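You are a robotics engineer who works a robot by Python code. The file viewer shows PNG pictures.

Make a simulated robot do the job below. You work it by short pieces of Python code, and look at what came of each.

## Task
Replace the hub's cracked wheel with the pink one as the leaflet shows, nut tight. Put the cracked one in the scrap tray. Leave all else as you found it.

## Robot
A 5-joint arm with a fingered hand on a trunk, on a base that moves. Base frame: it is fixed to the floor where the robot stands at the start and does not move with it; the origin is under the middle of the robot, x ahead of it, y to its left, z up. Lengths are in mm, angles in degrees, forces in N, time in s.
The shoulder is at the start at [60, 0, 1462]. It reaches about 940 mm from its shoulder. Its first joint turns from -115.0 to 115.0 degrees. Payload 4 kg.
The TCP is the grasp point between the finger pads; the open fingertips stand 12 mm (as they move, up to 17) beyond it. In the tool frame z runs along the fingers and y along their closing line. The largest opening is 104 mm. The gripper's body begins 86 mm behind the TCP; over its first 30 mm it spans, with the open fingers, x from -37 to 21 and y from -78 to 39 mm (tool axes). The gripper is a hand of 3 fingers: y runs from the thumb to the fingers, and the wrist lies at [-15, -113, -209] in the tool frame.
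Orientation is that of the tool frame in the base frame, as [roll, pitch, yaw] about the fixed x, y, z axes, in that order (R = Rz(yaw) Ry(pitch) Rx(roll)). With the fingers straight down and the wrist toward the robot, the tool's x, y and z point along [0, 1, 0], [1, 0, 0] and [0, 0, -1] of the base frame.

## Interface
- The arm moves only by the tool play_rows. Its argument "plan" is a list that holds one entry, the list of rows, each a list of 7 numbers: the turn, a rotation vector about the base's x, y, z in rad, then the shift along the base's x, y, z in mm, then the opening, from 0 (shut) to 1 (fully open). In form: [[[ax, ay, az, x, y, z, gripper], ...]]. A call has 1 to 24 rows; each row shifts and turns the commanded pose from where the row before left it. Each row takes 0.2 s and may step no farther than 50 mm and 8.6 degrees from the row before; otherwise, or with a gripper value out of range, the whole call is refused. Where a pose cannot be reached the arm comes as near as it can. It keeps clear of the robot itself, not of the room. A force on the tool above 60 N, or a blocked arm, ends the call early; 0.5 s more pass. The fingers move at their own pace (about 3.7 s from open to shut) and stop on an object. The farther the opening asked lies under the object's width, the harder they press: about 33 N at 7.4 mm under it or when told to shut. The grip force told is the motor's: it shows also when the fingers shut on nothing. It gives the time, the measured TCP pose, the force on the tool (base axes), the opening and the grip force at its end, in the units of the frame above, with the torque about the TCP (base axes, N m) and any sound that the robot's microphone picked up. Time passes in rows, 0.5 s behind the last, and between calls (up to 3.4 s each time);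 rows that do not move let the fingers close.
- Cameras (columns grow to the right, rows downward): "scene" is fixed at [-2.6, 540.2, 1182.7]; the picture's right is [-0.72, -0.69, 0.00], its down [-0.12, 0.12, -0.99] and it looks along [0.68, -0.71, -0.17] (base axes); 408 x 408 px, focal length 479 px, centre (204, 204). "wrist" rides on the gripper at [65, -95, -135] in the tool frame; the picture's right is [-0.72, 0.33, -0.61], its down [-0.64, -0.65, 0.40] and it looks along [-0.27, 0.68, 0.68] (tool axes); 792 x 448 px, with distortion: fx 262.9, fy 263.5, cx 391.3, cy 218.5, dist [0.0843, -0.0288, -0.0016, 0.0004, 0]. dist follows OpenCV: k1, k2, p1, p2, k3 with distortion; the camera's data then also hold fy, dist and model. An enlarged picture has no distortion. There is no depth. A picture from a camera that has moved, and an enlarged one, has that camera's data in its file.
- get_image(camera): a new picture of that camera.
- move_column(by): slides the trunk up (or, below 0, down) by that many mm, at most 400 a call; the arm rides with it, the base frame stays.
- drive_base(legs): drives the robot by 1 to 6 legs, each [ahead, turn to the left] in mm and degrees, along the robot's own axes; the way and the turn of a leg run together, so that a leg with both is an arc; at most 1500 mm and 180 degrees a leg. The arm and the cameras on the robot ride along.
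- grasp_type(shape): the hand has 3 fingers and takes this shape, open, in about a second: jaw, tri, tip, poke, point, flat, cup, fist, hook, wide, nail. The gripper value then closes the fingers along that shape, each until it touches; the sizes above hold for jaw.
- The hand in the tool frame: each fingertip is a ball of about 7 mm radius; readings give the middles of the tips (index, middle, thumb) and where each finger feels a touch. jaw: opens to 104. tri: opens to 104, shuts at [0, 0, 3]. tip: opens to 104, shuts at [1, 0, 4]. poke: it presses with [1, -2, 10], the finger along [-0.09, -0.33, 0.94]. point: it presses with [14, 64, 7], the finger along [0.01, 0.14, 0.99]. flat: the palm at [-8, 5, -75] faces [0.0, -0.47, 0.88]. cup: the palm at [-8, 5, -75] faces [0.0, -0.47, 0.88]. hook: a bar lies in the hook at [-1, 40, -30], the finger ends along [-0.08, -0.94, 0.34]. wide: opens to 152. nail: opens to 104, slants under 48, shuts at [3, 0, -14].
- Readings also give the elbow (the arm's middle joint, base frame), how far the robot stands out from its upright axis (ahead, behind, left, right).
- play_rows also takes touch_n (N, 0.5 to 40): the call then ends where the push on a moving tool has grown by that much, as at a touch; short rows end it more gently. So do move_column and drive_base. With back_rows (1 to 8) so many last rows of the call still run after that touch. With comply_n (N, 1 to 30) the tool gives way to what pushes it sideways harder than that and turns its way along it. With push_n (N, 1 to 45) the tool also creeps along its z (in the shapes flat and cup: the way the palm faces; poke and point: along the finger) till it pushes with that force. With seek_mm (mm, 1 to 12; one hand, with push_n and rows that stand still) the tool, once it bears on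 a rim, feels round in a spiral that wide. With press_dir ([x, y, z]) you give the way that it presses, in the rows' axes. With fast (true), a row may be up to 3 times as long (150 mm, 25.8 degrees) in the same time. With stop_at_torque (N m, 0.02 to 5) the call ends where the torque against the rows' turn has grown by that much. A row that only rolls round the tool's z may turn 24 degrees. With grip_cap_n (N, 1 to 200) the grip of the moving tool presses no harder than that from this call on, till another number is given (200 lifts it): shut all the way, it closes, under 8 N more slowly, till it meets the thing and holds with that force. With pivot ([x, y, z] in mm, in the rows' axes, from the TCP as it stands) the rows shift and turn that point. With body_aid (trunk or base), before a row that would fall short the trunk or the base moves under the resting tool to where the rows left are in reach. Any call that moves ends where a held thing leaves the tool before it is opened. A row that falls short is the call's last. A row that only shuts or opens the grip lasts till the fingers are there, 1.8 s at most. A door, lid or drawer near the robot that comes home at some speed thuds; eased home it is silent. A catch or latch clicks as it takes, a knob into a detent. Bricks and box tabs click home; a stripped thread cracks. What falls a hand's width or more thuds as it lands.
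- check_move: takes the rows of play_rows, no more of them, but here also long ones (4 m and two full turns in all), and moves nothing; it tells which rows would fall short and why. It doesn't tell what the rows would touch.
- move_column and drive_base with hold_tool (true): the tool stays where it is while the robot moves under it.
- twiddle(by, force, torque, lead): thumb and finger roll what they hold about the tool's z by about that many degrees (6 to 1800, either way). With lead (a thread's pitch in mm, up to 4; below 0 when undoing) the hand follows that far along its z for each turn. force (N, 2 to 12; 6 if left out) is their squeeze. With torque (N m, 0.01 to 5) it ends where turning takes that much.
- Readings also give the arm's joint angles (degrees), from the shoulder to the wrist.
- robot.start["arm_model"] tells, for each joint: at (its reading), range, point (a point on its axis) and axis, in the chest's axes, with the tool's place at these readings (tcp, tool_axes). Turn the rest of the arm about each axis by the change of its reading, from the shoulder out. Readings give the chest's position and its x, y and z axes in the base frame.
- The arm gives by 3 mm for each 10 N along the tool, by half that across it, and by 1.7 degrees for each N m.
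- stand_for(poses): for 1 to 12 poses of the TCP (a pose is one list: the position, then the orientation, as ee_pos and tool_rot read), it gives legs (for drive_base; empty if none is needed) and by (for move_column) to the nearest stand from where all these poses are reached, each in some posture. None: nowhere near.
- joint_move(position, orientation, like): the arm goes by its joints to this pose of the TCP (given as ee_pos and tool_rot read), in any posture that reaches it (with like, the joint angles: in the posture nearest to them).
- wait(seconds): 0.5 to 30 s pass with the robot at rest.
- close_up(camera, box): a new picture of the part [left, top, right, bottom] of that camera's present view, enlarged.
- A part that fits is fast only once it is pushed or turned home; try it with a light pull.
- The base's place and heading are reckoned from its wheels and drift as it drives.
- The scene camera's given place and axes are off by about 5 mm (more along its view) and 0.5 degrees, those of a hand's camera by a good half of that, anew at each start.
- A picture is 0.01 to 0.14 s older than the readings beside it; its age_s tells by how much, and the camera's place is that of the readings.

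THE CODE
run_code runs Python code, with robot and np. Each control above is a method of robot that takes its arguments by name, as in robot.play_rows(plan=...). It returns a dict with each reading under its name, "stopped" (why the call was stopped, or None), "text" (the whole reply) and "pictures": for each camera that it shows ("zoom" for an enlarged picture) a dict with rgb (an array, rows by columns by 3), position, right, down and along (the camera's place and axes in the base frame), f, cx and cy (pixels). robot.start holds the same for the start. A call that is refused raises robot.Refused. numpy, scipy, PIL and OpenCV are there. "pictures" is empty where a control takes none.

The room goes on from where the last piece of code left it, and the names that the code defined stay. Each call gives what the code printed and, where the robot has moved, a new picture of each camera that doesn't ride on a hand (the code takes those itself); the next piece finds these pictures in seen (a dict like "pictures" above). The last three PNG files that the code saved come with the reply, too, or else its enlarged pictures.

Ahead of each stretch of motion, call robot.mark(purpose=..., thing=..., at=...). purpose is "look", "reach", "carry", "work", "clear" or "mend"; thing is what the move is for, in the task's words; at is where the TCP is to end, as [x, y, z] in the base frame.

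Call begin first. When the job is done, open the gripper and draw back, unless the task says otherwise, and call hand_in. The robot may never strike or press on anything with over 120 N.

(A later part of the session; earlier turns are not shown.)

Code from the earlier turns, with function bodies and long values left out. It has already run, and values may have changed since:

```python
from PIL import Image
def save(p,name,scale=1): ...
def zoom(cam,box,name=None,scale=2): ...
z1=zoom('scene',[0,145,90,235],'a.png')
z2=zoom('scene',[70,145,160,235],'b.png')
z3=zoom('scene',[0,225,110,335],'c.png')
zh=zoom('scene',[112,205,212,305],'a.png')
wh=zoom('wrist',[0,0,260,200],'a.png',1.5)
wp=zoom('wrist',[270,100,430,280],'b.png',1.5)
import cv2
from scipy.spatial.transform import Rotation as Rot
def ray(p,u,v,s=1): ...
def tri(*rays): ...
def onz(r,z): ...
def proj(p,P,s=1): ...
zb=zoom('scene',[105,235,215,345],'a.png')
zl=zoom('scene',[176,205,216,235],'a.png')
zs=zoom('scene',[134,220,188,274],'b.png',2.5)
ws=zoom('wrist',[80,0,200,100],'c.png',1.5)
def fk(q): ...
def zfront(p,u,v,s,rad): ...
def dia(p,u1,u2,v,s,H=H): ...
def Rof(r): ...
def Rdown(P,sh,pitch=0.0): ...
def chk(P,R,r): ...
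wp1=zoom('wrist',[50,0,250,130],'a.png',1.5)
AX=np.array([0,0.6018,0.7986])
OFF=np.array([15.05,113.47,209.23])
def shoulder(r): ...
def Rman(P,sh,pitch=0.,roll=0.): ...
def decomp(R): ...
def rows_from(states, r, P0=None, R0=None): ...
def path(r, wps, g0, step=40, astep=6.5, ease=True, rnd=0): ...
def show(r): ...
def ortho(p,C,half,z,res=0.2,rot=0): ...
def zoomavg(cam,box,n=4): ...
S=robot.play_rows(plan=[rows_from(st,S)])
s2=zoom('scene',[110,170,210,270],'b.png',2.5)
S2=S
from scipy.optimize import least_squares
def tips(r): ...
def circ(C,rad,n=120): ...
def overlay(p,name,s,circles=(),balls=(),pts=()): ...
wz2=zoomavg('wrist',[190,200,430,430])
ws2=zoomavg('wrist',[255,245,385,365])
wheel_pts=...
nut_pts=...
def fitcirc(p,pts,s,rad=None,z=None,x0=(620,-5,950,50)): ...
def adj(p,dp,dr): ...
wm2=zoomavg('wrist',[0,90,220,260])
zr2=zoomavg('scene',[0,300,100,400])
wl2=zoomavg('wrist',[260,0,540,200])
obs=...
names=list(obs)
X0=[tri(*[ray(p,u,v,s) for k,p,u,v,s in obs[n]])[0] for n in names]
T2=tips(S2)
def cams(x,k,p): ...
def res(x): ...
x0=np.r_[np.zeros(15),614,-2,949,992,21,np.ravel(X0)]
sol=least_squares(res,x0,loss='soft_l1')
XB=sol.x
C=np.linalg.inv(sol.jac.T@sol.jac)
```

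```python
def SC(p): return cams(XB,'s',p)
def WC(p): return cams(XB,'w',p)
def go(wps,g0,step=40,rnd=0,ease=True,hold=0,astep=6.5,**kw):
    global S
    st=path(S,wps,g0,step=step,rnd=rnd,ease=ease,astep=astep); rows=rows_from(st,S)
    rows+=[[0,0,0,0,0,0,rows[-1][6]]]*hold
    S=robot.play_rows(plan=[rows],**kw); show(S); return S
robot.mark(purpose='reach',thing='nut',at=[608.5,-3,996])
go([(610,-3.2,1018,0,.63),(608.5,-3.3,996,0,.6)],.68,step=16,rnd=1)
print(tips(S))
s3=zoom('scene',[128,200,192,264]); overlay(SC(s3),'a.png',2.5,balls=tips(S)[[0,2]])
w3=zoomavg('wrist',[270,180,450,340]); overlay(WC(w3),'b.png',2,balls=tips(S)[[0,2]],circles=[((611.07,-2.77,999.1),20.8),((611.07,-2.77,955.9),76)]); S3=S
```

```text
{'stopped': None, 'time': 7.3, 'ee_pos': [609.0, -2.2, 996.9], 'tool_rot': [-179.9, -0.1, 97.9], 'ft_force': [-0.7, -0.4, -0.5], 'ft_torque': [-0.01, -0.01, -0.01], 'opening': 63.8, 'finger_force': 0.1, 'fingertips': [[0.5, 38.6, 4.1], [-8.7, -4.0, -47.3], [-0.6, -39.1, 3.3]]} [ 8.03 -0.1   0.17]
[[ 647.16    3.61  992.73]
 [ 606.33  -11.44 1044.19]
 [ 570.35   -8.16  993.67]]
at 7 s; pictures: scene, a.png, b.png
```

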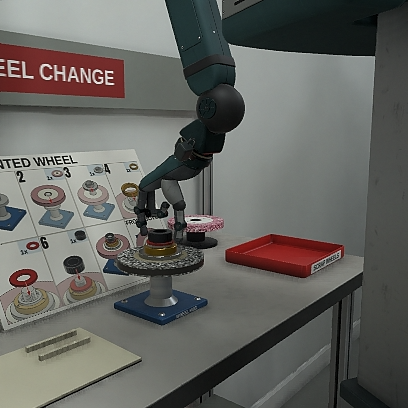

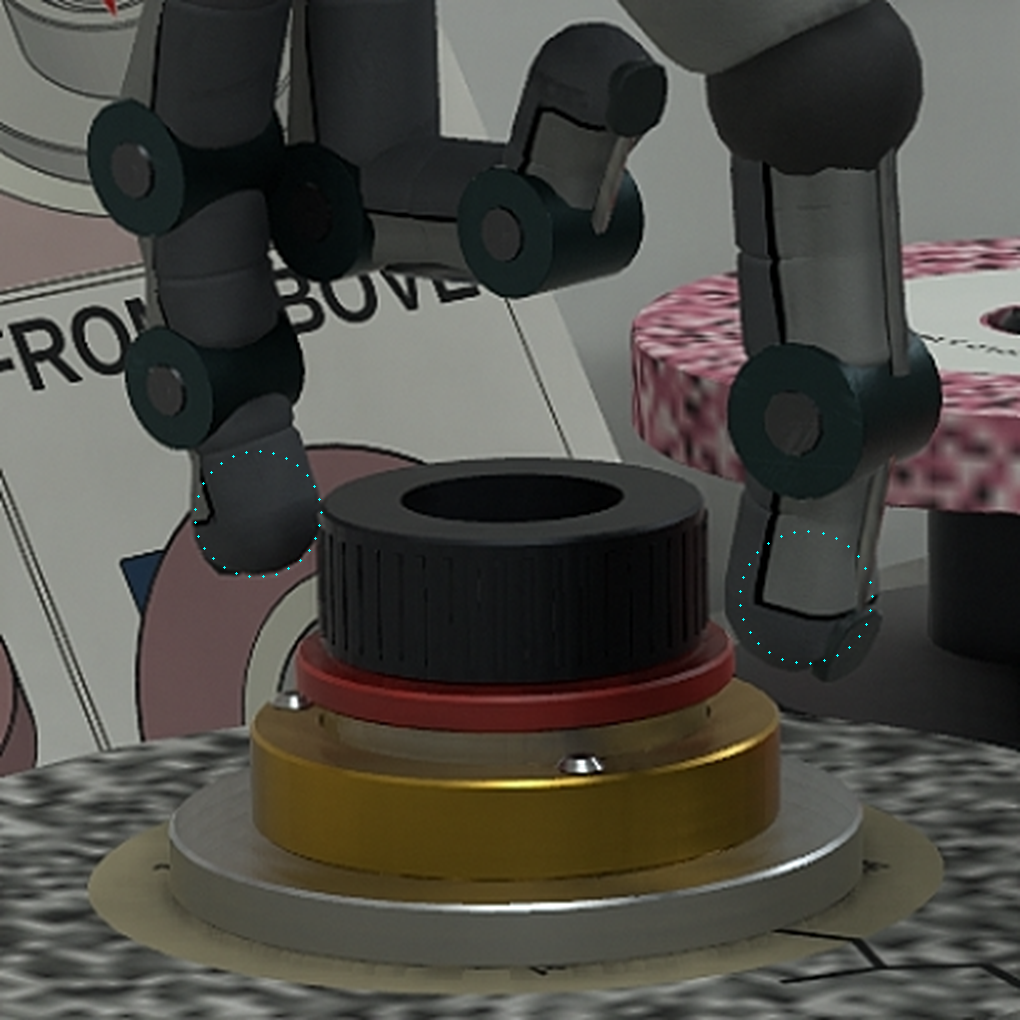

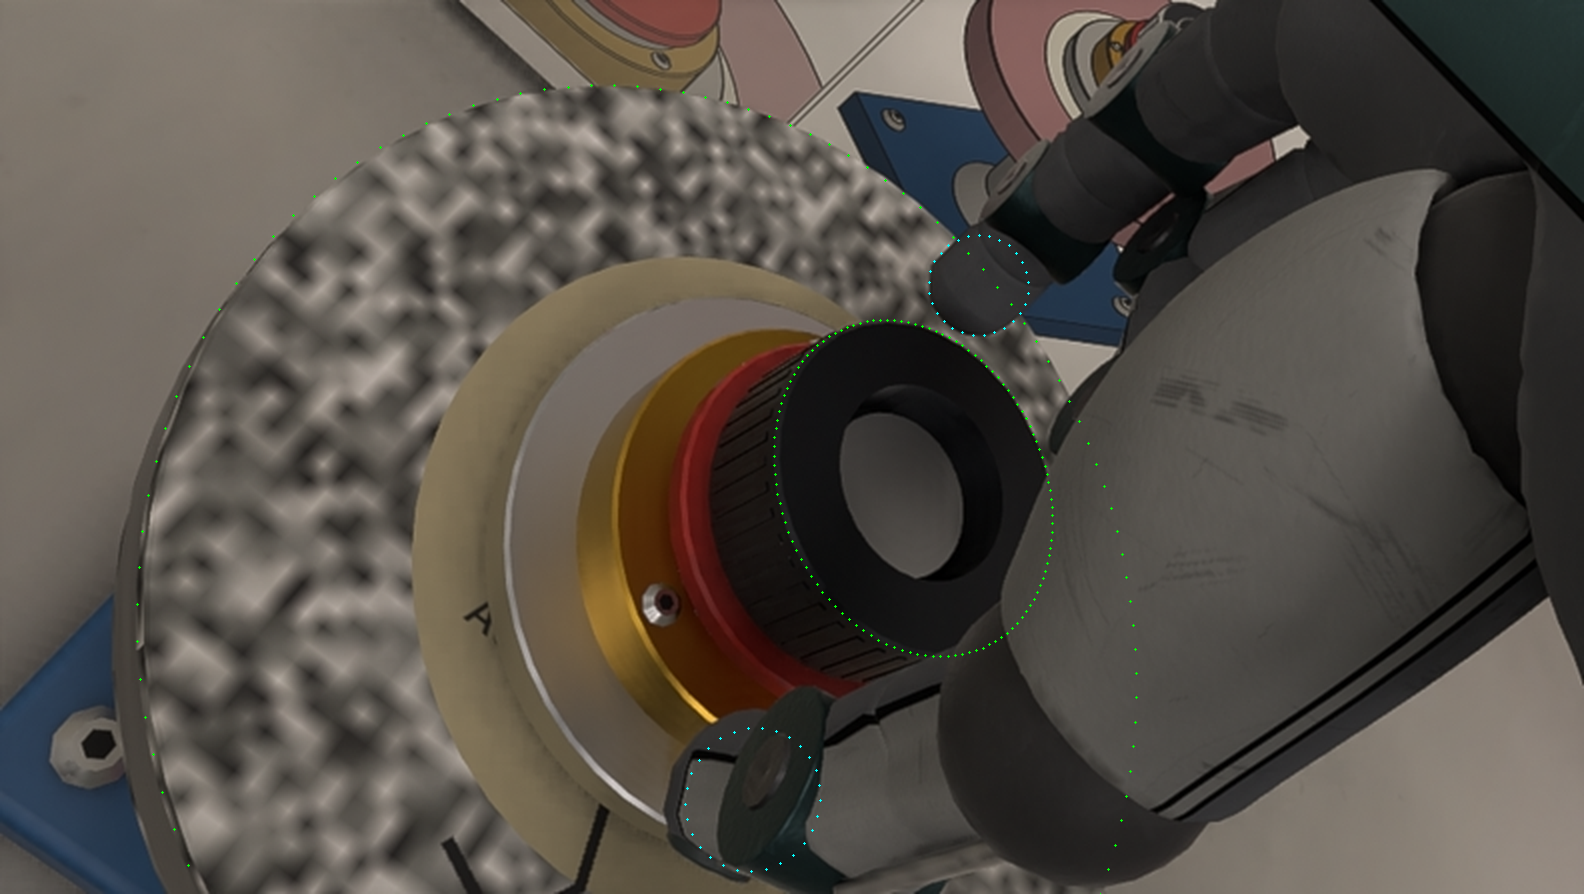

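```python
go([(611.2,-2.8,996.2,0,.47)],.6,step=16,ease=False,hold=2)
print(tips(S))
robot.mark(purpose='work',thing='nut',at=[611,-3,1008])
S=robot.twiddle(by=-360,force=10,lead=-2.5); print(S['text'])
s4=zoom('scene',[128,200,192,264]); overlay(SC(s4),'a.png',2.5,balls=tips(S)[[0,2]])
w4=zoomavg('wrist',[270,180,450,340]); overlay(WC(w4),'b.png',2,balls=tips(S)[[0,2]],circles=[((611.07,-2.77,999.1),20.8),((611.07,-2.77,955.9),76)])
```

```text
{'stopped': None, 'time': 8.4, 'ee_pos': [611.3, -3.2, 996.0], 'tool_rot': [179.9, 0.3, 98.5], 'ft_force': [0.1, 0.3, 0.1], 'ft_torque': [0.02, 0.02, 0.01], 'opening': 41.9, 'finger_force': 0.1, 'fingertips': [[1.1, 25.8, 4.0], [-8.4, -3.8, -48.9], [0.2, -27.9, 3.2]]} [ 8.1  0.1 -0.5]
[[ 636.66    1.68  992.04]
 [ 608.66  -11.83 1044.94]
 [ 583.68   -7.14  992.75]]
time: 10.4
ee_pos: [611.0, -2.8, 995.9]
tool_rot: [179.9, 0.3, 98.6]
ft_force: [-1.0, -0.5, 0.7]
mean force: [-0.48, -0.18, -0.04]
ft_torque: [0.04, 0.0, 0.07]
opening: 36.6
finger_force: 9.8
shape: tip
fingertips: [[0.1, 25.1, 4.7], [-9.6, -3.3, -56.8], [-0.3, -25.0, 3.0]]
touch: [[-1.0, 20.0, 3.6], -, [0.0, -20.7, 3.1]]
joint angles: [-33.0, 68.3, 0.0, 130.3, 0.0, -55.8, -0.5]
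elbow: [577.1, -20.3, 1553.4]
trunk travel left (down, up): [-975.0, 15.0]
robot x, y, heading: [198.8, -44.1, -24.4]
stands out: [414.0, 286.0, 326.0, 326.0]
chest position: [196.8, -44.3, 1461.8]
chest axes: [[0.9079, -0.4191, 0.0], [0.4191, 0.9079, -0.0001], [0.0001, 0.0001, 1.0]]
fingers rolled: 0.0
strokes: 0
stopped: the wrist has no room to roll
at 10 s; pictures: scene, a.png, b.png
```

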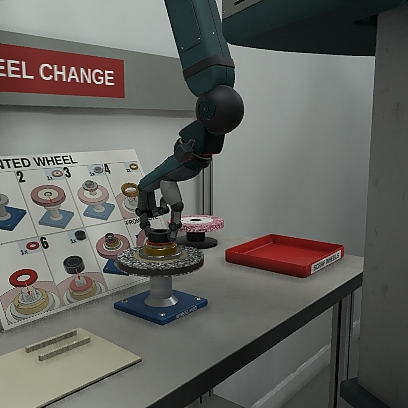

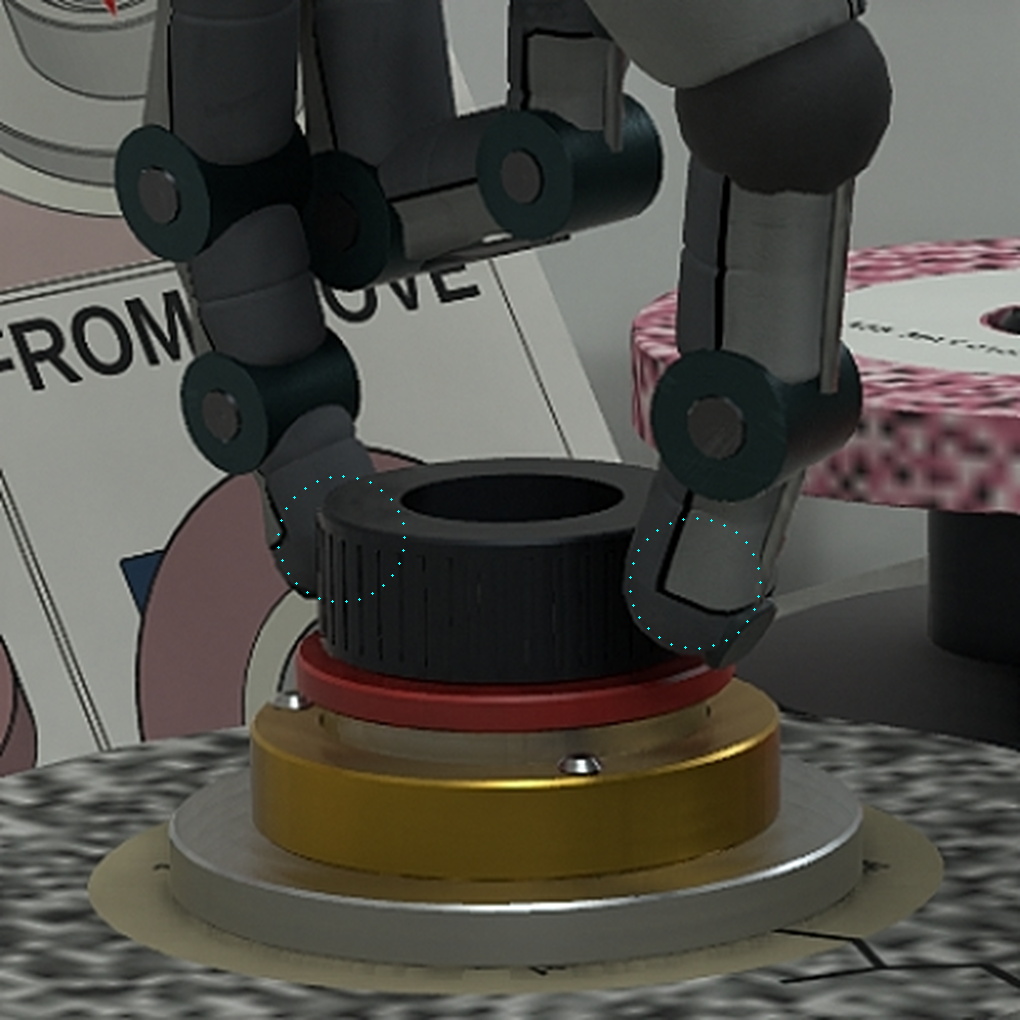

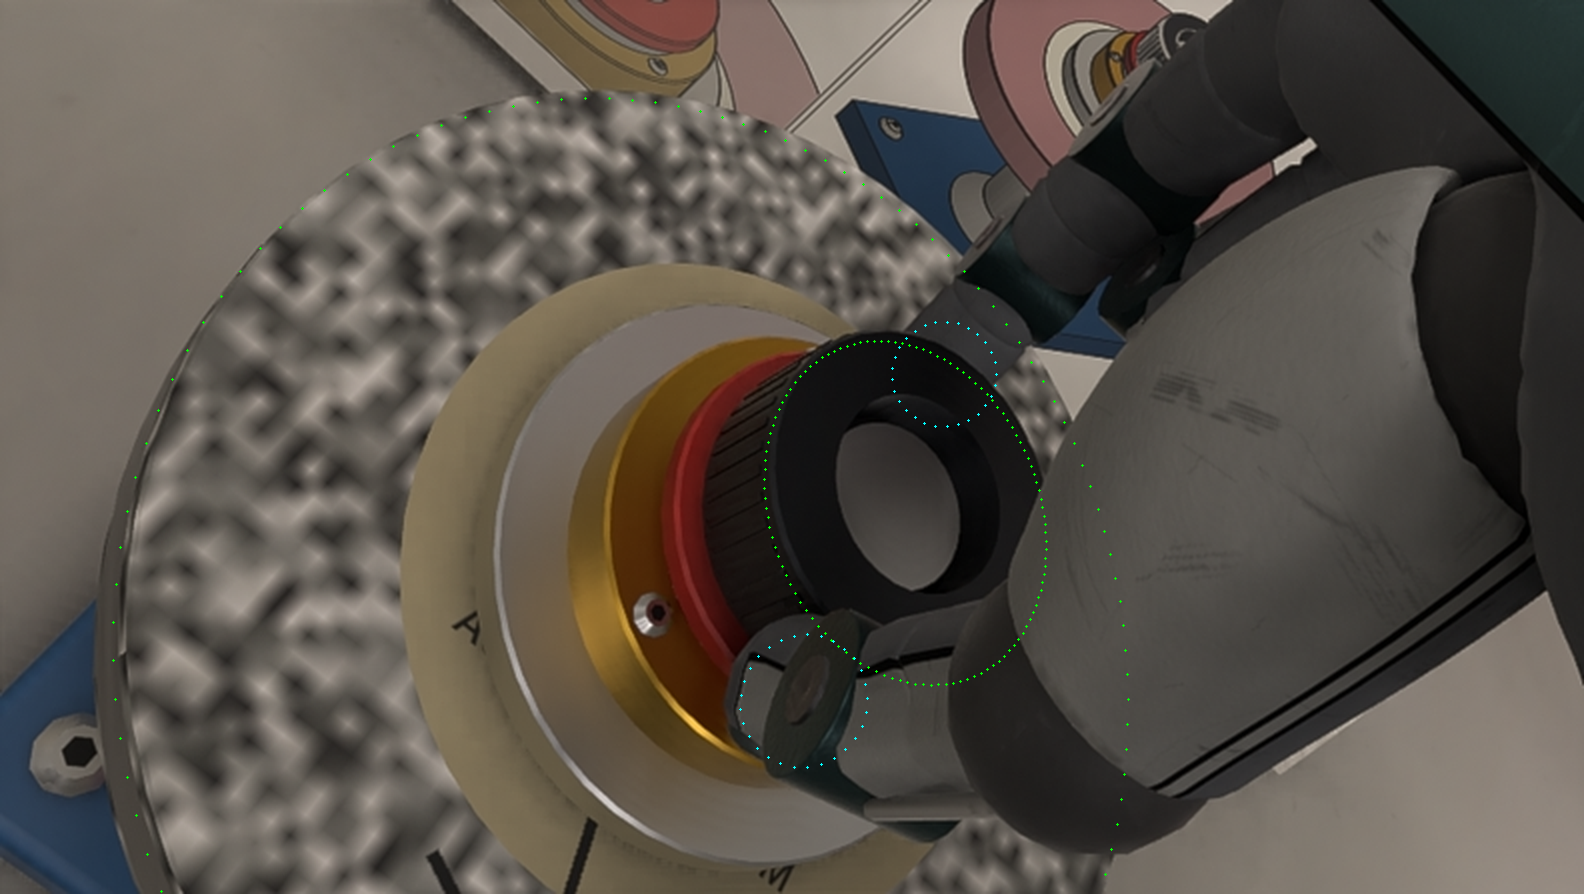

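```python
try:
    S=robot.twiddle(by=-60,force=12); print(S['text'])
except robot.Refused as e: print('refused',e)
s5=zoom('scene',[128,200,192,264]); overlay(SC(s5),'a.png',2.5,balls=tips(S)[[0,2]])
```

```text
time: 15.4
ee_pos: [611.1, -3.0, 996.0]
tool_rot: [179.9, 0.3, 98.5]
ft_force: [-0.4, -0.2, 0.4]
ft_torque: [0.03, -0.01, -0.01]
opening: 44.8
finger_force: 0.0
shape: tip
fingertips: [[6.6, 29.2, 4.1], [-8.9, -4.5, -48.6], [-5.5, -30.3, 2.8]]
joint angles: [-32.9, 68.2, 0.0, 130.3, 0.0, -55.7, -0.5]
elbow: [575.1, -20.6, 1555.0]
trunk travel left (down, up): [-975.0, 15.0]
robot x, y, heading: [198.9, -44.1, -24.4]
stands out: [415.0, 286.0, 326.0, 326.0]
chest position: [196.8, -44.2, 1461.8]
chest axes: [[0.908, -0.4191, 0.0], [0.4191, 0.908, -0.0002], [0.0001, 0.0002, 1.0]]
fingers rolled: -39.0
strokes: 2
stopped: it turns too hard, or the strokes slip, at about 0.43 N m
at 15 s; pictures: scene, a.png
```

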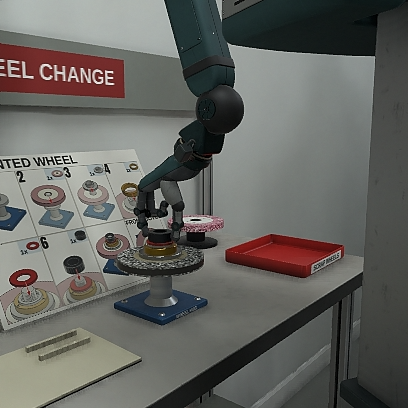

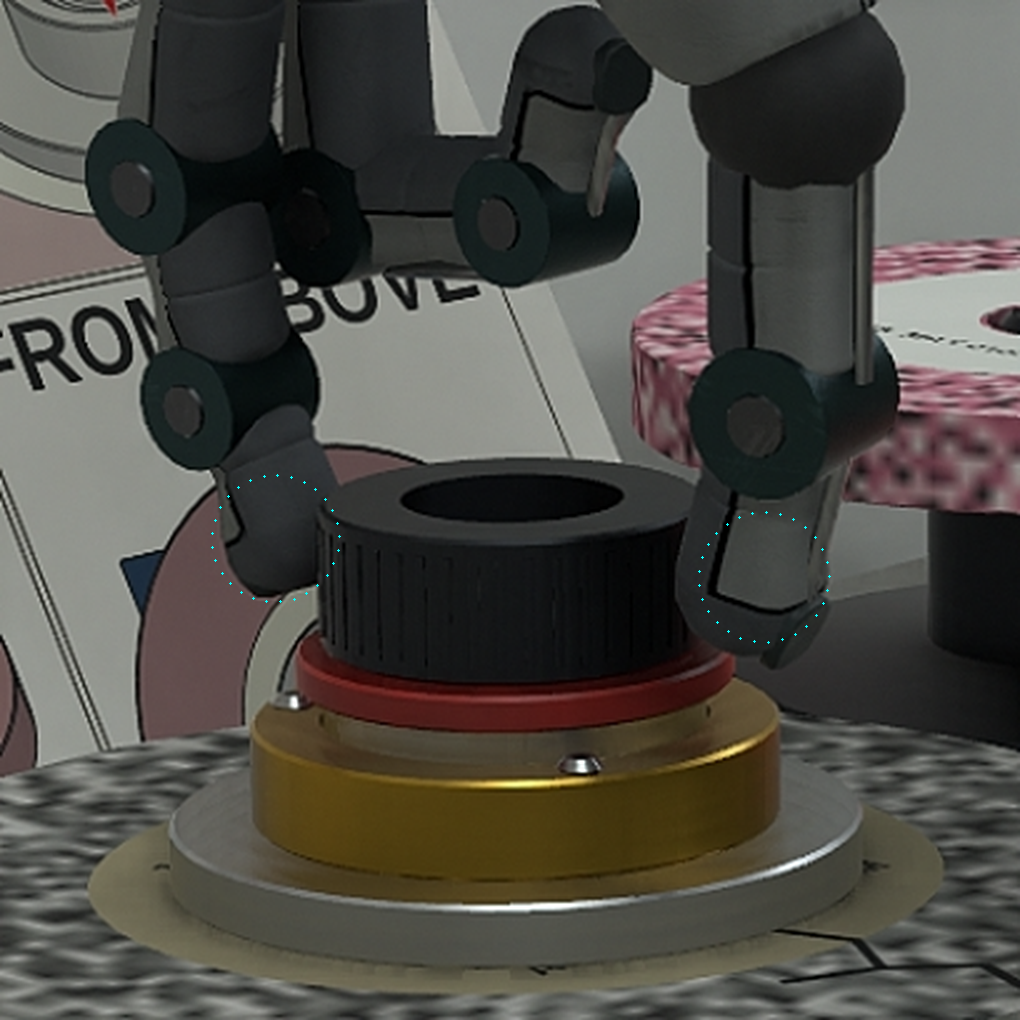

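```python
from scipy.optimize import brentq
CP=np.array([0,0,3.7])
def pinch_pose(C,psi,sh):
    # psi: heading of the pinch line relative to the straight-down pose (deg, ccw from above)
    R0_=Rman(C,sh)
    def mk(phi):
        R=Rot.from_euler('z',psi,degrees=True)*R0_*Rot.from_euler('y',phi,degrees=True)
        return np.array(C)-R.apply(CP),R
    def f(phi):
        P,R=mk(phi); W=P-R.apply(OFF)-sh; a=R.apply(AX); return W[0]*a[1]-W[1]*a[0]
    phi=brentq(f,-70,70); return (*mk(phi),phi)
def rows_poses(poses,grips,P,R):
    rows=[]; P=np.array(P,float)
    for (Q,Rn),g in zip(poses,grips):
        rows.append([*map(float,(Rn*R.inv()).as_rotvec()),*map(float,Q-P),float(g)]); P,R=Q,Rn
    return rows
NC=np.array([611.1,-3.0,992.2]); sh=shoulder(S)
for psi in (-45,-40,-30,-20,0,20,30,40,45):
    P,R,phi=pinch_pose(NC,psi,sh); print(psi,P,round(phi,1),np.round(decomp(R),1),P-R.apply(OFF))
ps=[pinch_pose(NC,a,sh)[:2] for a in np.linspace(0,-30,8)[1:]]
rows=rows_poses(ps,[.5]*7,S['ee_pos'],Rof(S)); print([round(np.degrees(np.linalg.norm(r[:3])),1) for r in rows])
print(robot.check_move(plan=[rows])['text'])
a=np.clip(np.vstack([q['rgb'][205:285,120:290] for q in (s3,s4,s5)]).astype(float)*4,0,255).astype(np.uint8)
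Image.fromarray(a).resize((850,1200),Image.LANCZOS).save('a.png')
```

```text
-45 [609.64  -4.95 994.98] 41.2 [ 4.3 16.1 55.5] [ 429.31  -56.09 1142.45]
-40 [610.01  -4.75 995.28] 33.8 [ 4.5 11.4 48. ] [ 445.63  -54.08 1160.87]
-30 [610.57  -4.32 995.61] 22.6 [ 5.2  5.5 34.7] [ 470.05  -49.61 1182.92]
-20 [610.91  -3.88 995.79] 14.1 [ 6.   2.2 22.7] [ 486.36  -44.62 1195.05]
0 [611.1  -3.  995.9] -0.0 [ 8.1 -0.  -0. ] [ 500.88  -33.87 1205.13]
20 [610.68  -2.22 995.79] -13.8 [ 10.5   2.2 -22.2] [ 493.91  -24.42 1202.55]
30 [610.25  -1.91 995.63] -21.9 [ 11.8   5.2 -33.7] [ 481.41  -21.47 1195.37]
40 [609.64  -1.69 995.34] -31.9 [ 13.   10.3 -46. ] [ 461.03  -20.78 1180.89]
45 [609.27  -1.62 995.11] -38.2 [ 13.7  14.2 -52.6] [ 447.02  -21.67 1168.75]
[np.float64(5.7), np.float64(5.2), np.float64(5.2), np.float64(5.3), np.float64(5.4), np.float64(5.6), np.float64(5.8)]
every row is in reach
fingertips at the last pose, as now bent (base frame): [[640.0, -9.0, 995.0], [597.0, -28.0, 1038.0], [581.0, 3.0, 991.0]]
at 15 s; pictures: scene, a.png
```

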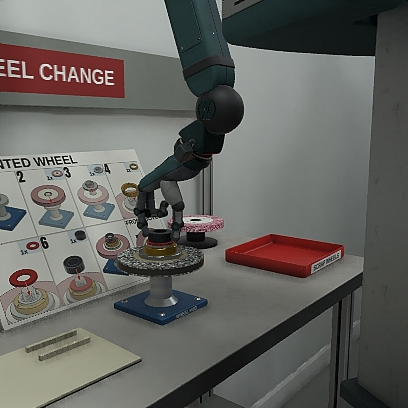

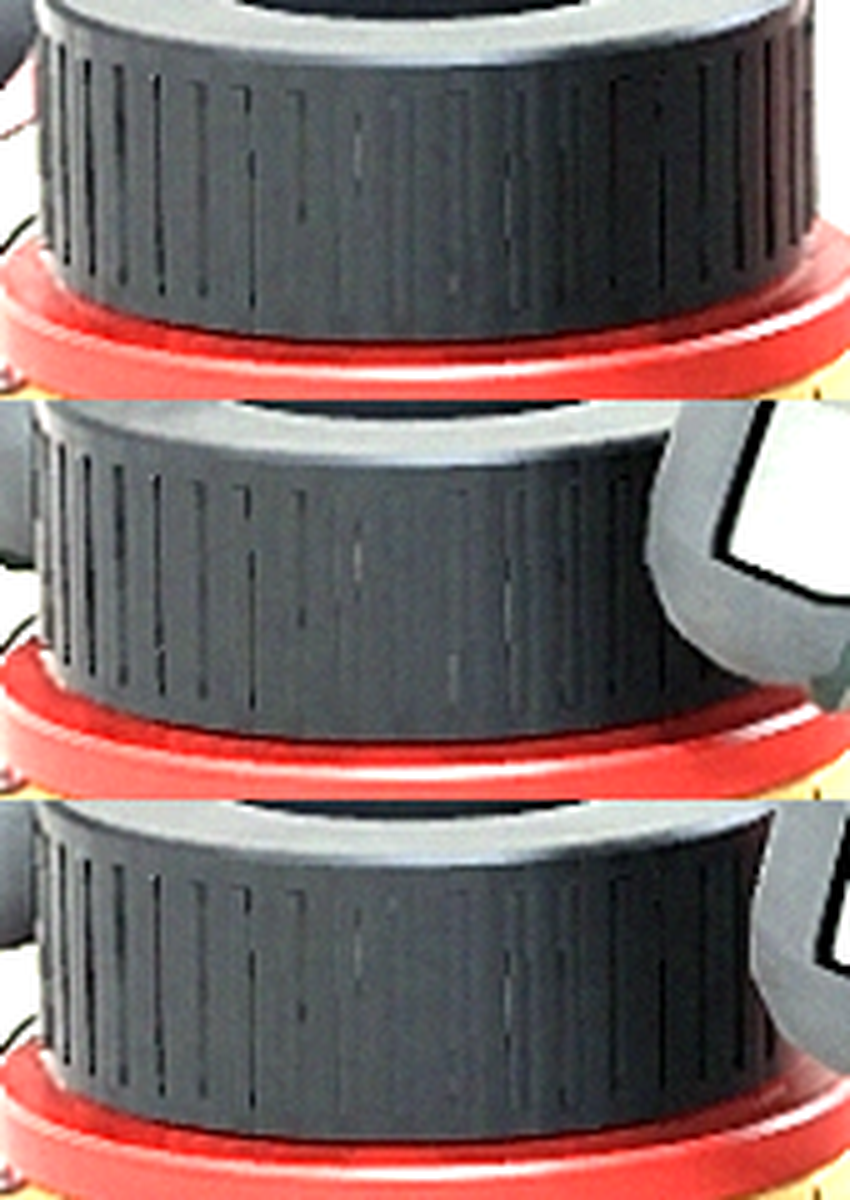

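```python
def stroke(C0,C1,a0,a1,g0,g1=None,hold=0,dstep=4.5,fromcmd=False,**kw):
    global S
    sh=shoulder(S); n=max(1,int(np.ceil(abs(a1-a0)/dstep))); t=np.linspace(0,1,n+1)
    ps=[pinch_pose(np.array(C0)*(1-u)+np.array(C1)*u,a0+(a1-a0)*u,sh)[:2] for u in t]
    P,R=ps[0] if fromcmd else (S['ee_pos'],Rof(S))
    rows=rows_poses(ps[1:],[g0]*n,P,R)+[[0,0,0,0,0,0,g0 if g1 is None else g1]]*hold
    S=robot.play_rows(plan=[rows],**kw); show(S); print('touch',S.get('touch'),'mean',S.get('mean force'),[l for l in S['text'].split('\n') if 'sound' in l or 'hear' in l]); return S
robot.mark(purpose='work',thing='nut',at=[611,-3,996])
stroke(NC,NC,0,-30,.52)
S=robot.play_rows(plan=[[[0,0,0,0,0,0,0]]*3]); print(S['text'])
s6=zoom('scene',[128,200,192,264]); overlay(SC(s6),'a.png',2.5,balls=tips(S)[[0,2]])
```

```text
{'stopped': None, 'time': 17.3, 'ee_pos': [610.7, -2.8, 996.0], 'tool_rot': [179.7, -22.8, 68.2], 'ft_force': [-0.2, 0.1, -0.1], 'ft_torque': [-0.01, -0.04, 0.02], 'opening': 52.8, 'finger_force': 0.0, 'fingertips': [[0.9, 33.9, 4.3], [-8.5, -3.7, -46.8], [-0.4, -34.8, 3.7]]} [ 5.16  5.83 34.75]
touch None mean None []
time: 19.3
ee_pos: [610.7, -2.4, 995.8]
tool_rot: [179.7, -22.8, 68.5]
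ft_force: [0.7, 1.4, -0.4]
mean force: [0.6, 0.32, -0.02]
ft_torque: [0.01, 0.04, 0.12]
opening: 30.6
finger_force: 33.0
shape: tip
fingertips: [[-0.5, 23.3, 4.4], [-9.7, -3.9, -57.0], [-0.9, -24.3, 2.8]]
touch: [[-0.2, 21.5, 4.1], -, [-0.3, -20.9, 3.4]]
joint angles: [-30.1, 74.3, 0.0, 131.1, 0.0, -68.2, 34.7]
elbow: [586.6, -39.3, 1520.7]
joints allow a turn about the tool's z of: [0.0, 0.0]
trunk travel left (down, up): [-975.0, 15.0]
robot x, y, heading: [198.9, -44.1, -24.4]
stands out: [432.0, 286.0, 326.0, 326.0]
chest position: [197.2, -44.1, 1461.8]
chest axes: [[0.9079, -0.4191, -0.0002], [0.4191, 0.9079, -0.0004], [0.0004, 0.0003, 1.0]]
at 19 s; pictures: scene, a.png
```

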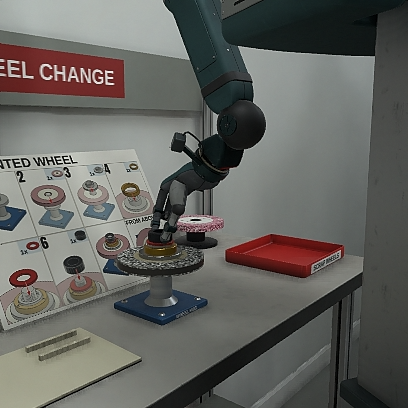

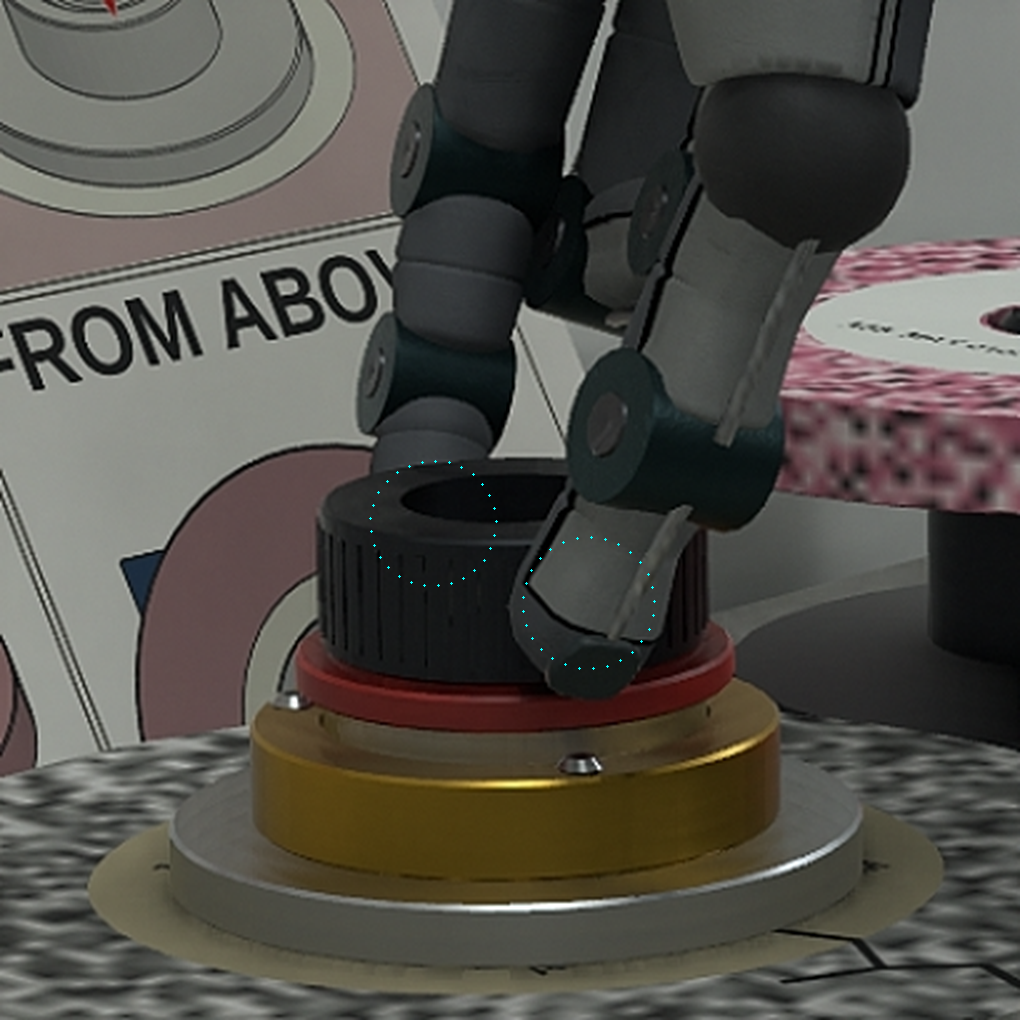

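```python
ks=[s6]
stroke(NC,NC,-30,-15,0,dstep=3,fromcmd=True); ks.append(zoom('scene',[128,200,192,264]))
if S['stopped'] is None and np.linalg.norm(S['ft_force'])<15 and S['opening']>25:
    stroke(NC,NC,-15,0,0,dstep=3,fromcmd=True); ks.append(zoom('scene',[128,200,192,264]))
def knurl(ks,name='b.png',r0=170):
    a=np.clip(np.vstack([q['rgb'][r0:295,110:300] for q in ks]).astype(float)*3.5,0,255).astype(np.uint8)
    Image.fromarray(a).resize((a.shape[1]*3,a.shape[0]*3),Image.LANCZOS).save(name)
overlay(SC(ks[-1]),'a.png',2.5,balls=tips(S)[[0,2]]); knurl(ks)
```

```text
{'stopped': None, 'time': 20.9, 'ee_pos': [610.4, -5.0, 995.9], 'tool_rot': [179.6, -10.3, 82.9], 'ft_force': [0.3, 1.7, -1.4], 'ft_torque': [0.0, -0.1, -0.29], 'opening': 29.8, 'finger_force': 32.6, 'fingertips': [[-1.6, 23.3, 2.6], [-9.3, -1.7, -58.0], [6.5, -24.8, 3.4]]} [ 6.06  1.59 16.66]
touch [[-0.5, 20.4, 4.0], None, [5.5, -21.3, 3.0]] mean None []
{'stopped': None, 'time': 22.4, 'ee_pos': [610.3, -2.4, 995.6], 'tool_rot': [180.0, -0.2, 97.6], 'ft_force': [-2.3, 8.4, 0.2], 'ft_torque': [0.12, -0.06, -0.03], 'opening': 30.2, 'finger_force': 32.7, 'fingertips': [[3.2, 22.6, 3.6], [-9.3, -1.7, -58.0], [-4.6, -24.1, 2.2]]} [7.87 0.   0.33]
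touch [[1.9, 20.1, 4.0], None, [-3.7, -19.8, 2.4]] mean None []
at 22 s; pictures: scene, a.png, b.png
```

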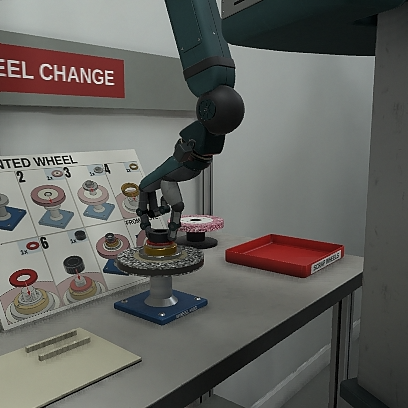

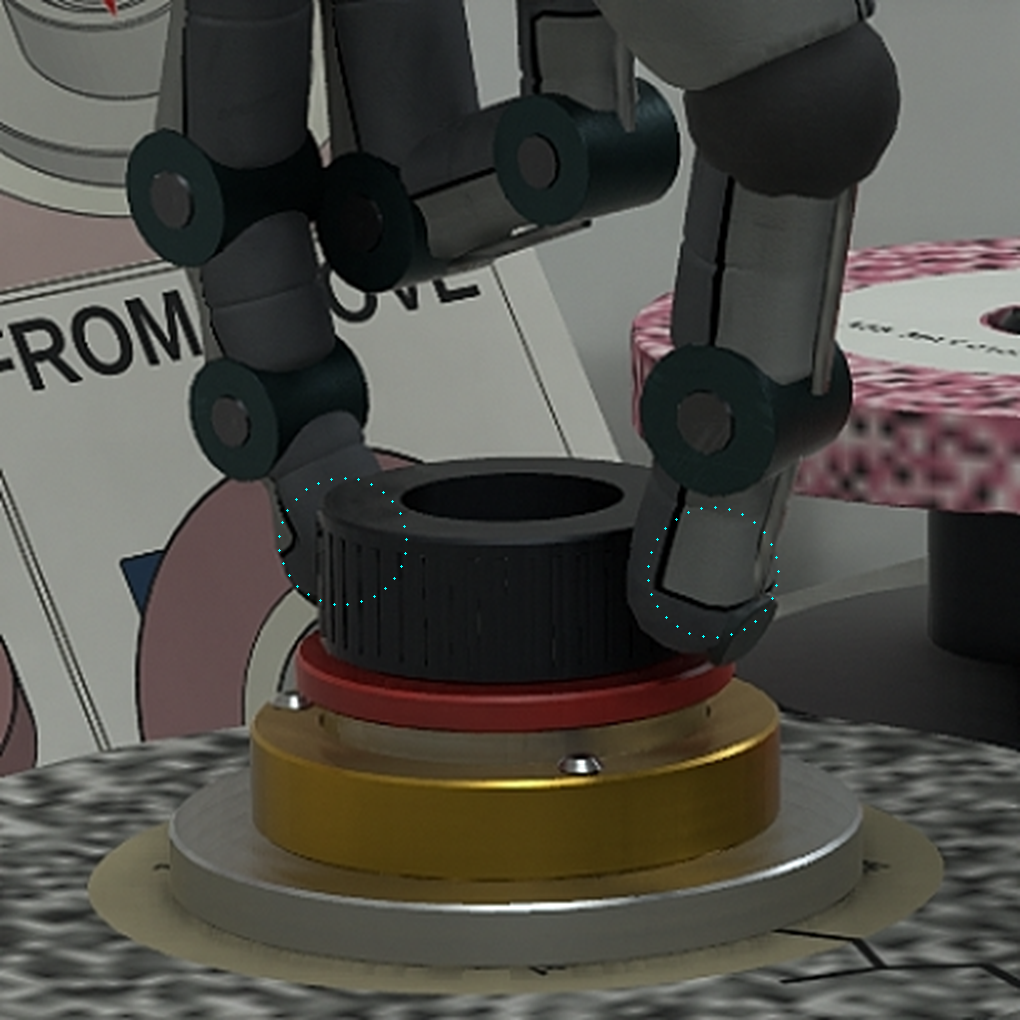

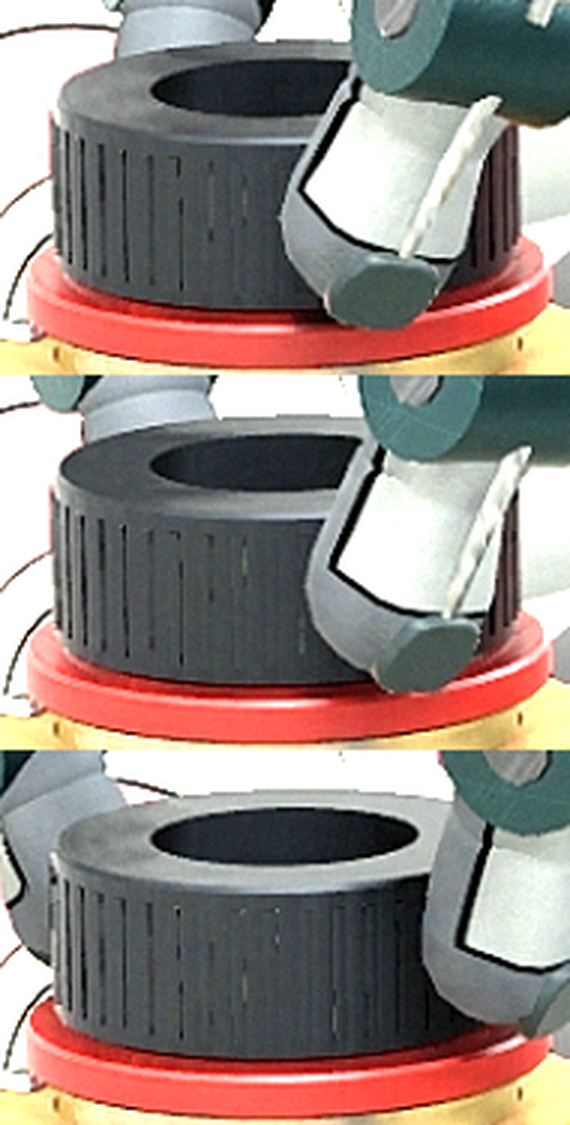

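```python
S=robot.twiddle(by=-360,force=6); print(S['text'])
s7=zoom('scene',[128,200,192,264]); overlay(SC(s7),'a.png',2.5,balls=tips(S)[[0,2]]); knurl([s3,s7],r0=150)
```

```text
time: 46.7
ee_pos: [610.8, -2.8, 996.1]
tool_rot: [179.8, -0.1, 97.9]
ft_force: [-0.4, 0.2, 0.0]
ft_torque: [-0.01, 0.01, -0.03]
opening: 42.6
finger_force: 0.0
shape: tip
fingertips: [[1.0, 28.3, 4.1], [-9.3, -2.9, -50.7], [-4.7, -29.3, 2.3]]
joint angles: [-32.8, 68.3, 0.0, 130.3, 0.0, -55.6, 0.2]
elbow: [574.4, -24.4, 1552.0]
trunk travel left (down, up): [-975.0, 15.0]
robot x, y, heading: [198.9, -44.1, -24.4]
stands out: [415.0, 286.0, 326.0, 326.0]
chest position: [196.7, -43.5, 1462.3]
chest axes: [[0.9079, -0.4192, 0.0], [0.4192, 0.9079, -0.0002], [0.0001, 0.0001, 1.0]]
fingers rolled: -358.0
strokes: 12
at 47 s; pictures: scene, a.png, b.png
```

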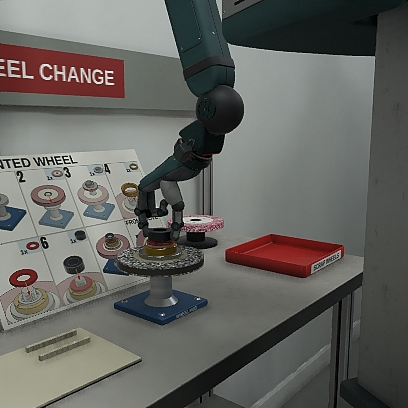

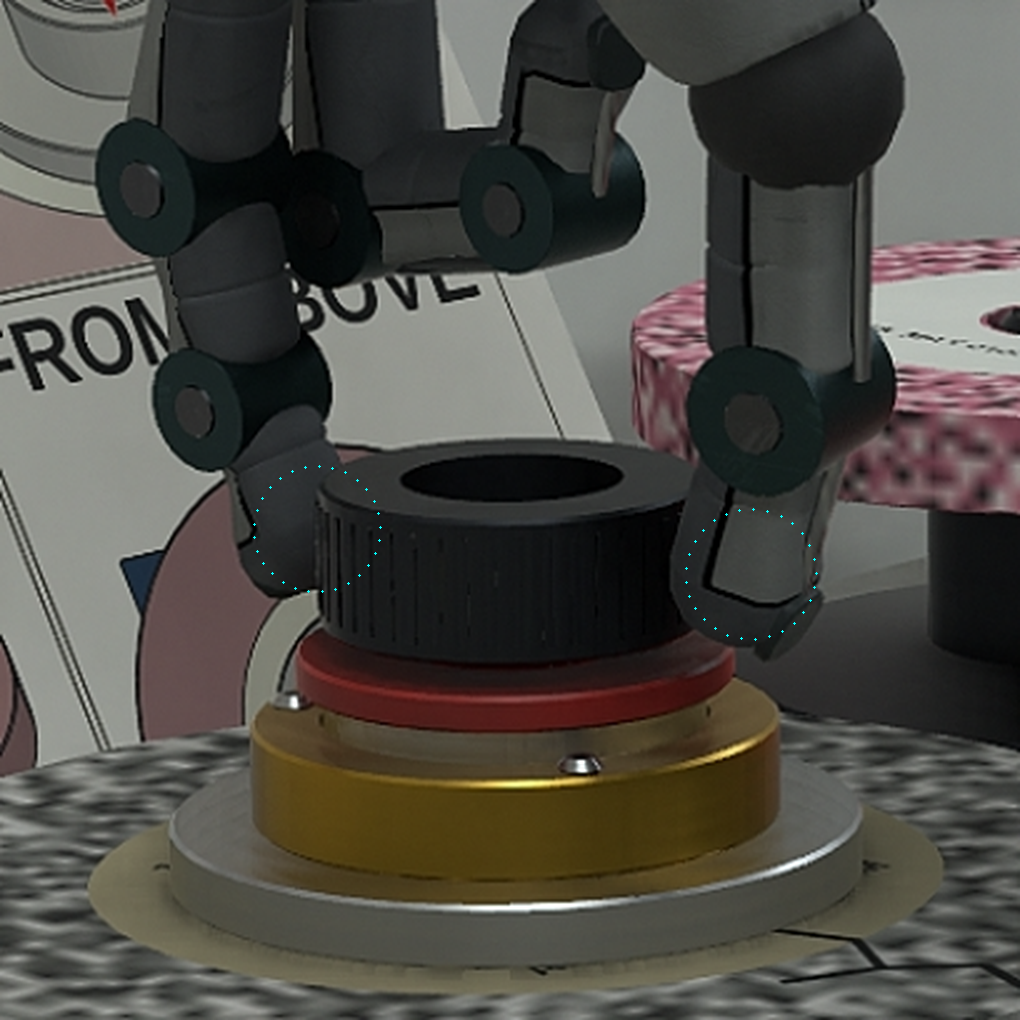

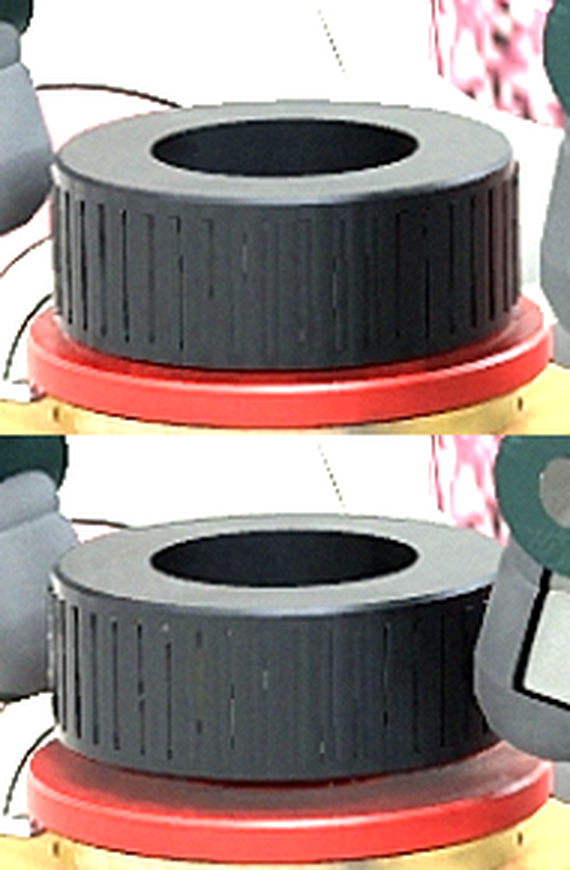

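```python
BOXN=[128,200,192,264]
tmpl=s3['rgb'][181:215,152:258].astype(np.float32)
def nutpos(p=None):
    p=p or zoomavg('scene',BOXN,2)
    m=cv2.matchTemplate(p['rgb'].astype(np.float32)[100:240,130:280],s3['rgb'][187:213,156:254].astype(np.float32),cv2.TM_CCOEFF_NORMED)
    _,mx,_,(u,v)=cv2.minMaxLoc(m)
    sub=lambda a,b,c:0.5*(a-c)/(a-2*b+c)
    du=sub(*m[v,u-1:u+2]) if 0<u<m.shape[1]-1 else 0; dv=sub(*m[v-1:v+2,u]) if 0<v<m.shape[0]-1 else 0
    k=836/p['f']
    return round(float((u+du+130-156)*k),2),round(float(-(v+dv+100-187)*k/0.976),2),round(mx,2),p
print(nutpos(s3)[:3],nutpos(ks[-1])[:3],nutpos(s7)[:3])
def shift(d,g,n=1,hold=0,**kw):
    global S
    sh=shoulder(S); P=np.array(S['ee_pos'],float); d=np.array(d,float)
    ps=[(P+d*(i+1)/n,Rman(P+d*(i+1)/n,sh)) for i in range(n)]
    rows=rows_poses(ps,[g]*n,P,Rman(P,sh))+[[0,0,0,0,0,0,g]]*hold
    S=robot.play_rows(plan=[rows],**kw); show(S)
    extra=[l for l in S['text'].split('\n') if l.split(':')[0] not in ('time','ee_pos','tool_rot','ft_force','ft_torque','opening','finger_force','shape','fingertips','joint angles','elbow','trunk travel left (down, up)','robot x, y, heading','stands out','chest position','chest axes',"joints allow a turn about the tool's z of")]
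    print('  ',extra); return S
shift([0,0,3.5],.44)
for i in range(2):
    S=robot.twiddle(by=-420,force=6); print(S['fingers rolled'],S['strokes'],S['stopped'],S['time'],S['ee_pos'],S['opening'])
    q=nutpos(); print(q[:3])
    if S['stopped'] or abs(q[0])>.5: break
overlay(SC(q[3]),'a.png',2.5)
```

```text
(0.0, 0.0, 1.0) (-0.05, 0.11, 0.96) (-0.01, 2.25, 0.99)
{'stopped': None, 'time': 47.7, 'ee_pos': [611.7, -3.3, 998.0], 'tool_rot': [179.8, -0.1, 97.9], 'ft_force': [0.1, 0.3, 1.0], 'ft_torque': [-0.02, -0.01, 0.02], 'opening': 45.3, 'finger_force': 0.0, 'fingertips': [[0.7, 29.7, 3.6], [-9.3, -4.8, -47.2], [-0.4, -31.1, 3.2]]} [8.03 0.2  0.17]
   []
-409.0 12 None 74.2 [610.7, -2.9, 999.4] 44.1
(0.03, 4.65, 0.95)
-412.0 12 None 100.6 [610.8, -2.9, 999.6] 46.6
(-0.09, 7.04, 0.97)
at 101 s; pictures: scene, a.png
```

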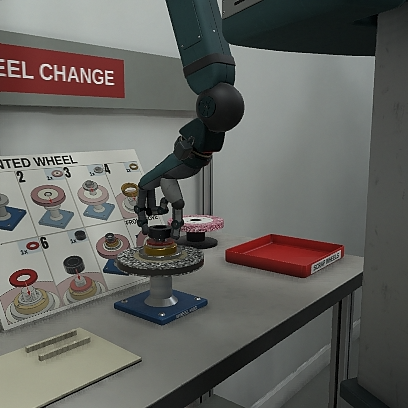

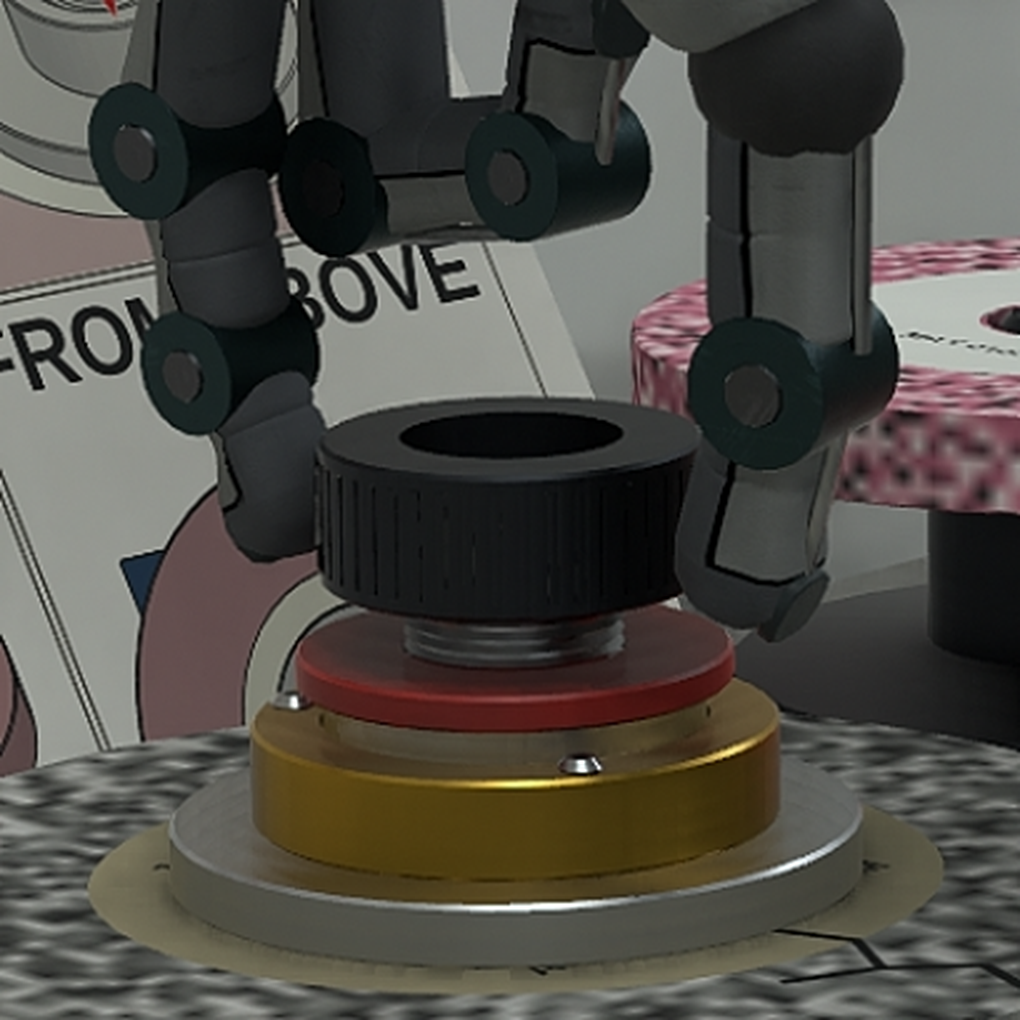

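```python
sp_pts=[(870,262),(905,255),(945,266),(980,300),(1000,345),(1002,390),(988,430),(965,455)]
c=WC(ws2)
o=least_squares(lambda x:[np.linalg.norm(onz(ray(c,u,v,2),x[0])[:2]-XB[15:17])-x[1] for u,v in sp_pts],[994,11]); print('spindle top z, r',o.x)
shift([0,0,4.0],.44)
last=7.04
for i in range(3):
    S=robot.twiddle(by=-130,force=6); print(S['fingers rolled'],S['strokes'],S['stopped'],S['time'],S['ee_pos'],S['opening'],[l for l in S['text'].split('\n') if 'sound' in l])
    q=nutpos(); print(q[:3])
    if S['stopped'] or abs(q[0])>.35 or q[1]-last<.5: break
    last=q[1]
overlay(SC(q[3]),'a.png',2.5)
```

```text
spindle top z, r [992.22  11.1 ]
{'stopped': None, 'time': 101.2, 'ee_pos': [609.7, -4.1, 1003.9], 'tool_rot': [179.9, -0.1, 97.8], 'ft_force': [0.9, -0.2, -0.2], 'ft_torque': [-0.03, 0.03, -0.04], 'opening': 45.4, 'finger_force': 0.1, 'fingertips': [[-1.1, 29.9, 3.5], [-9.2, -3.3, -47.2], [0.5, -31.5, 3.4]]} [7.93 0.1  0.17]
   []
-128.0 5 None 114.0 [610.0, -3.5, 1004.9] 45.4 []
(0.22, 7.59, 0.97)
-130.0 5 None 126.8 [610.0, -3.4, 1004.9] 45.3 []
(0.31, 7.55, 0.97)
at 127 s; pictures: scene, a.png
```

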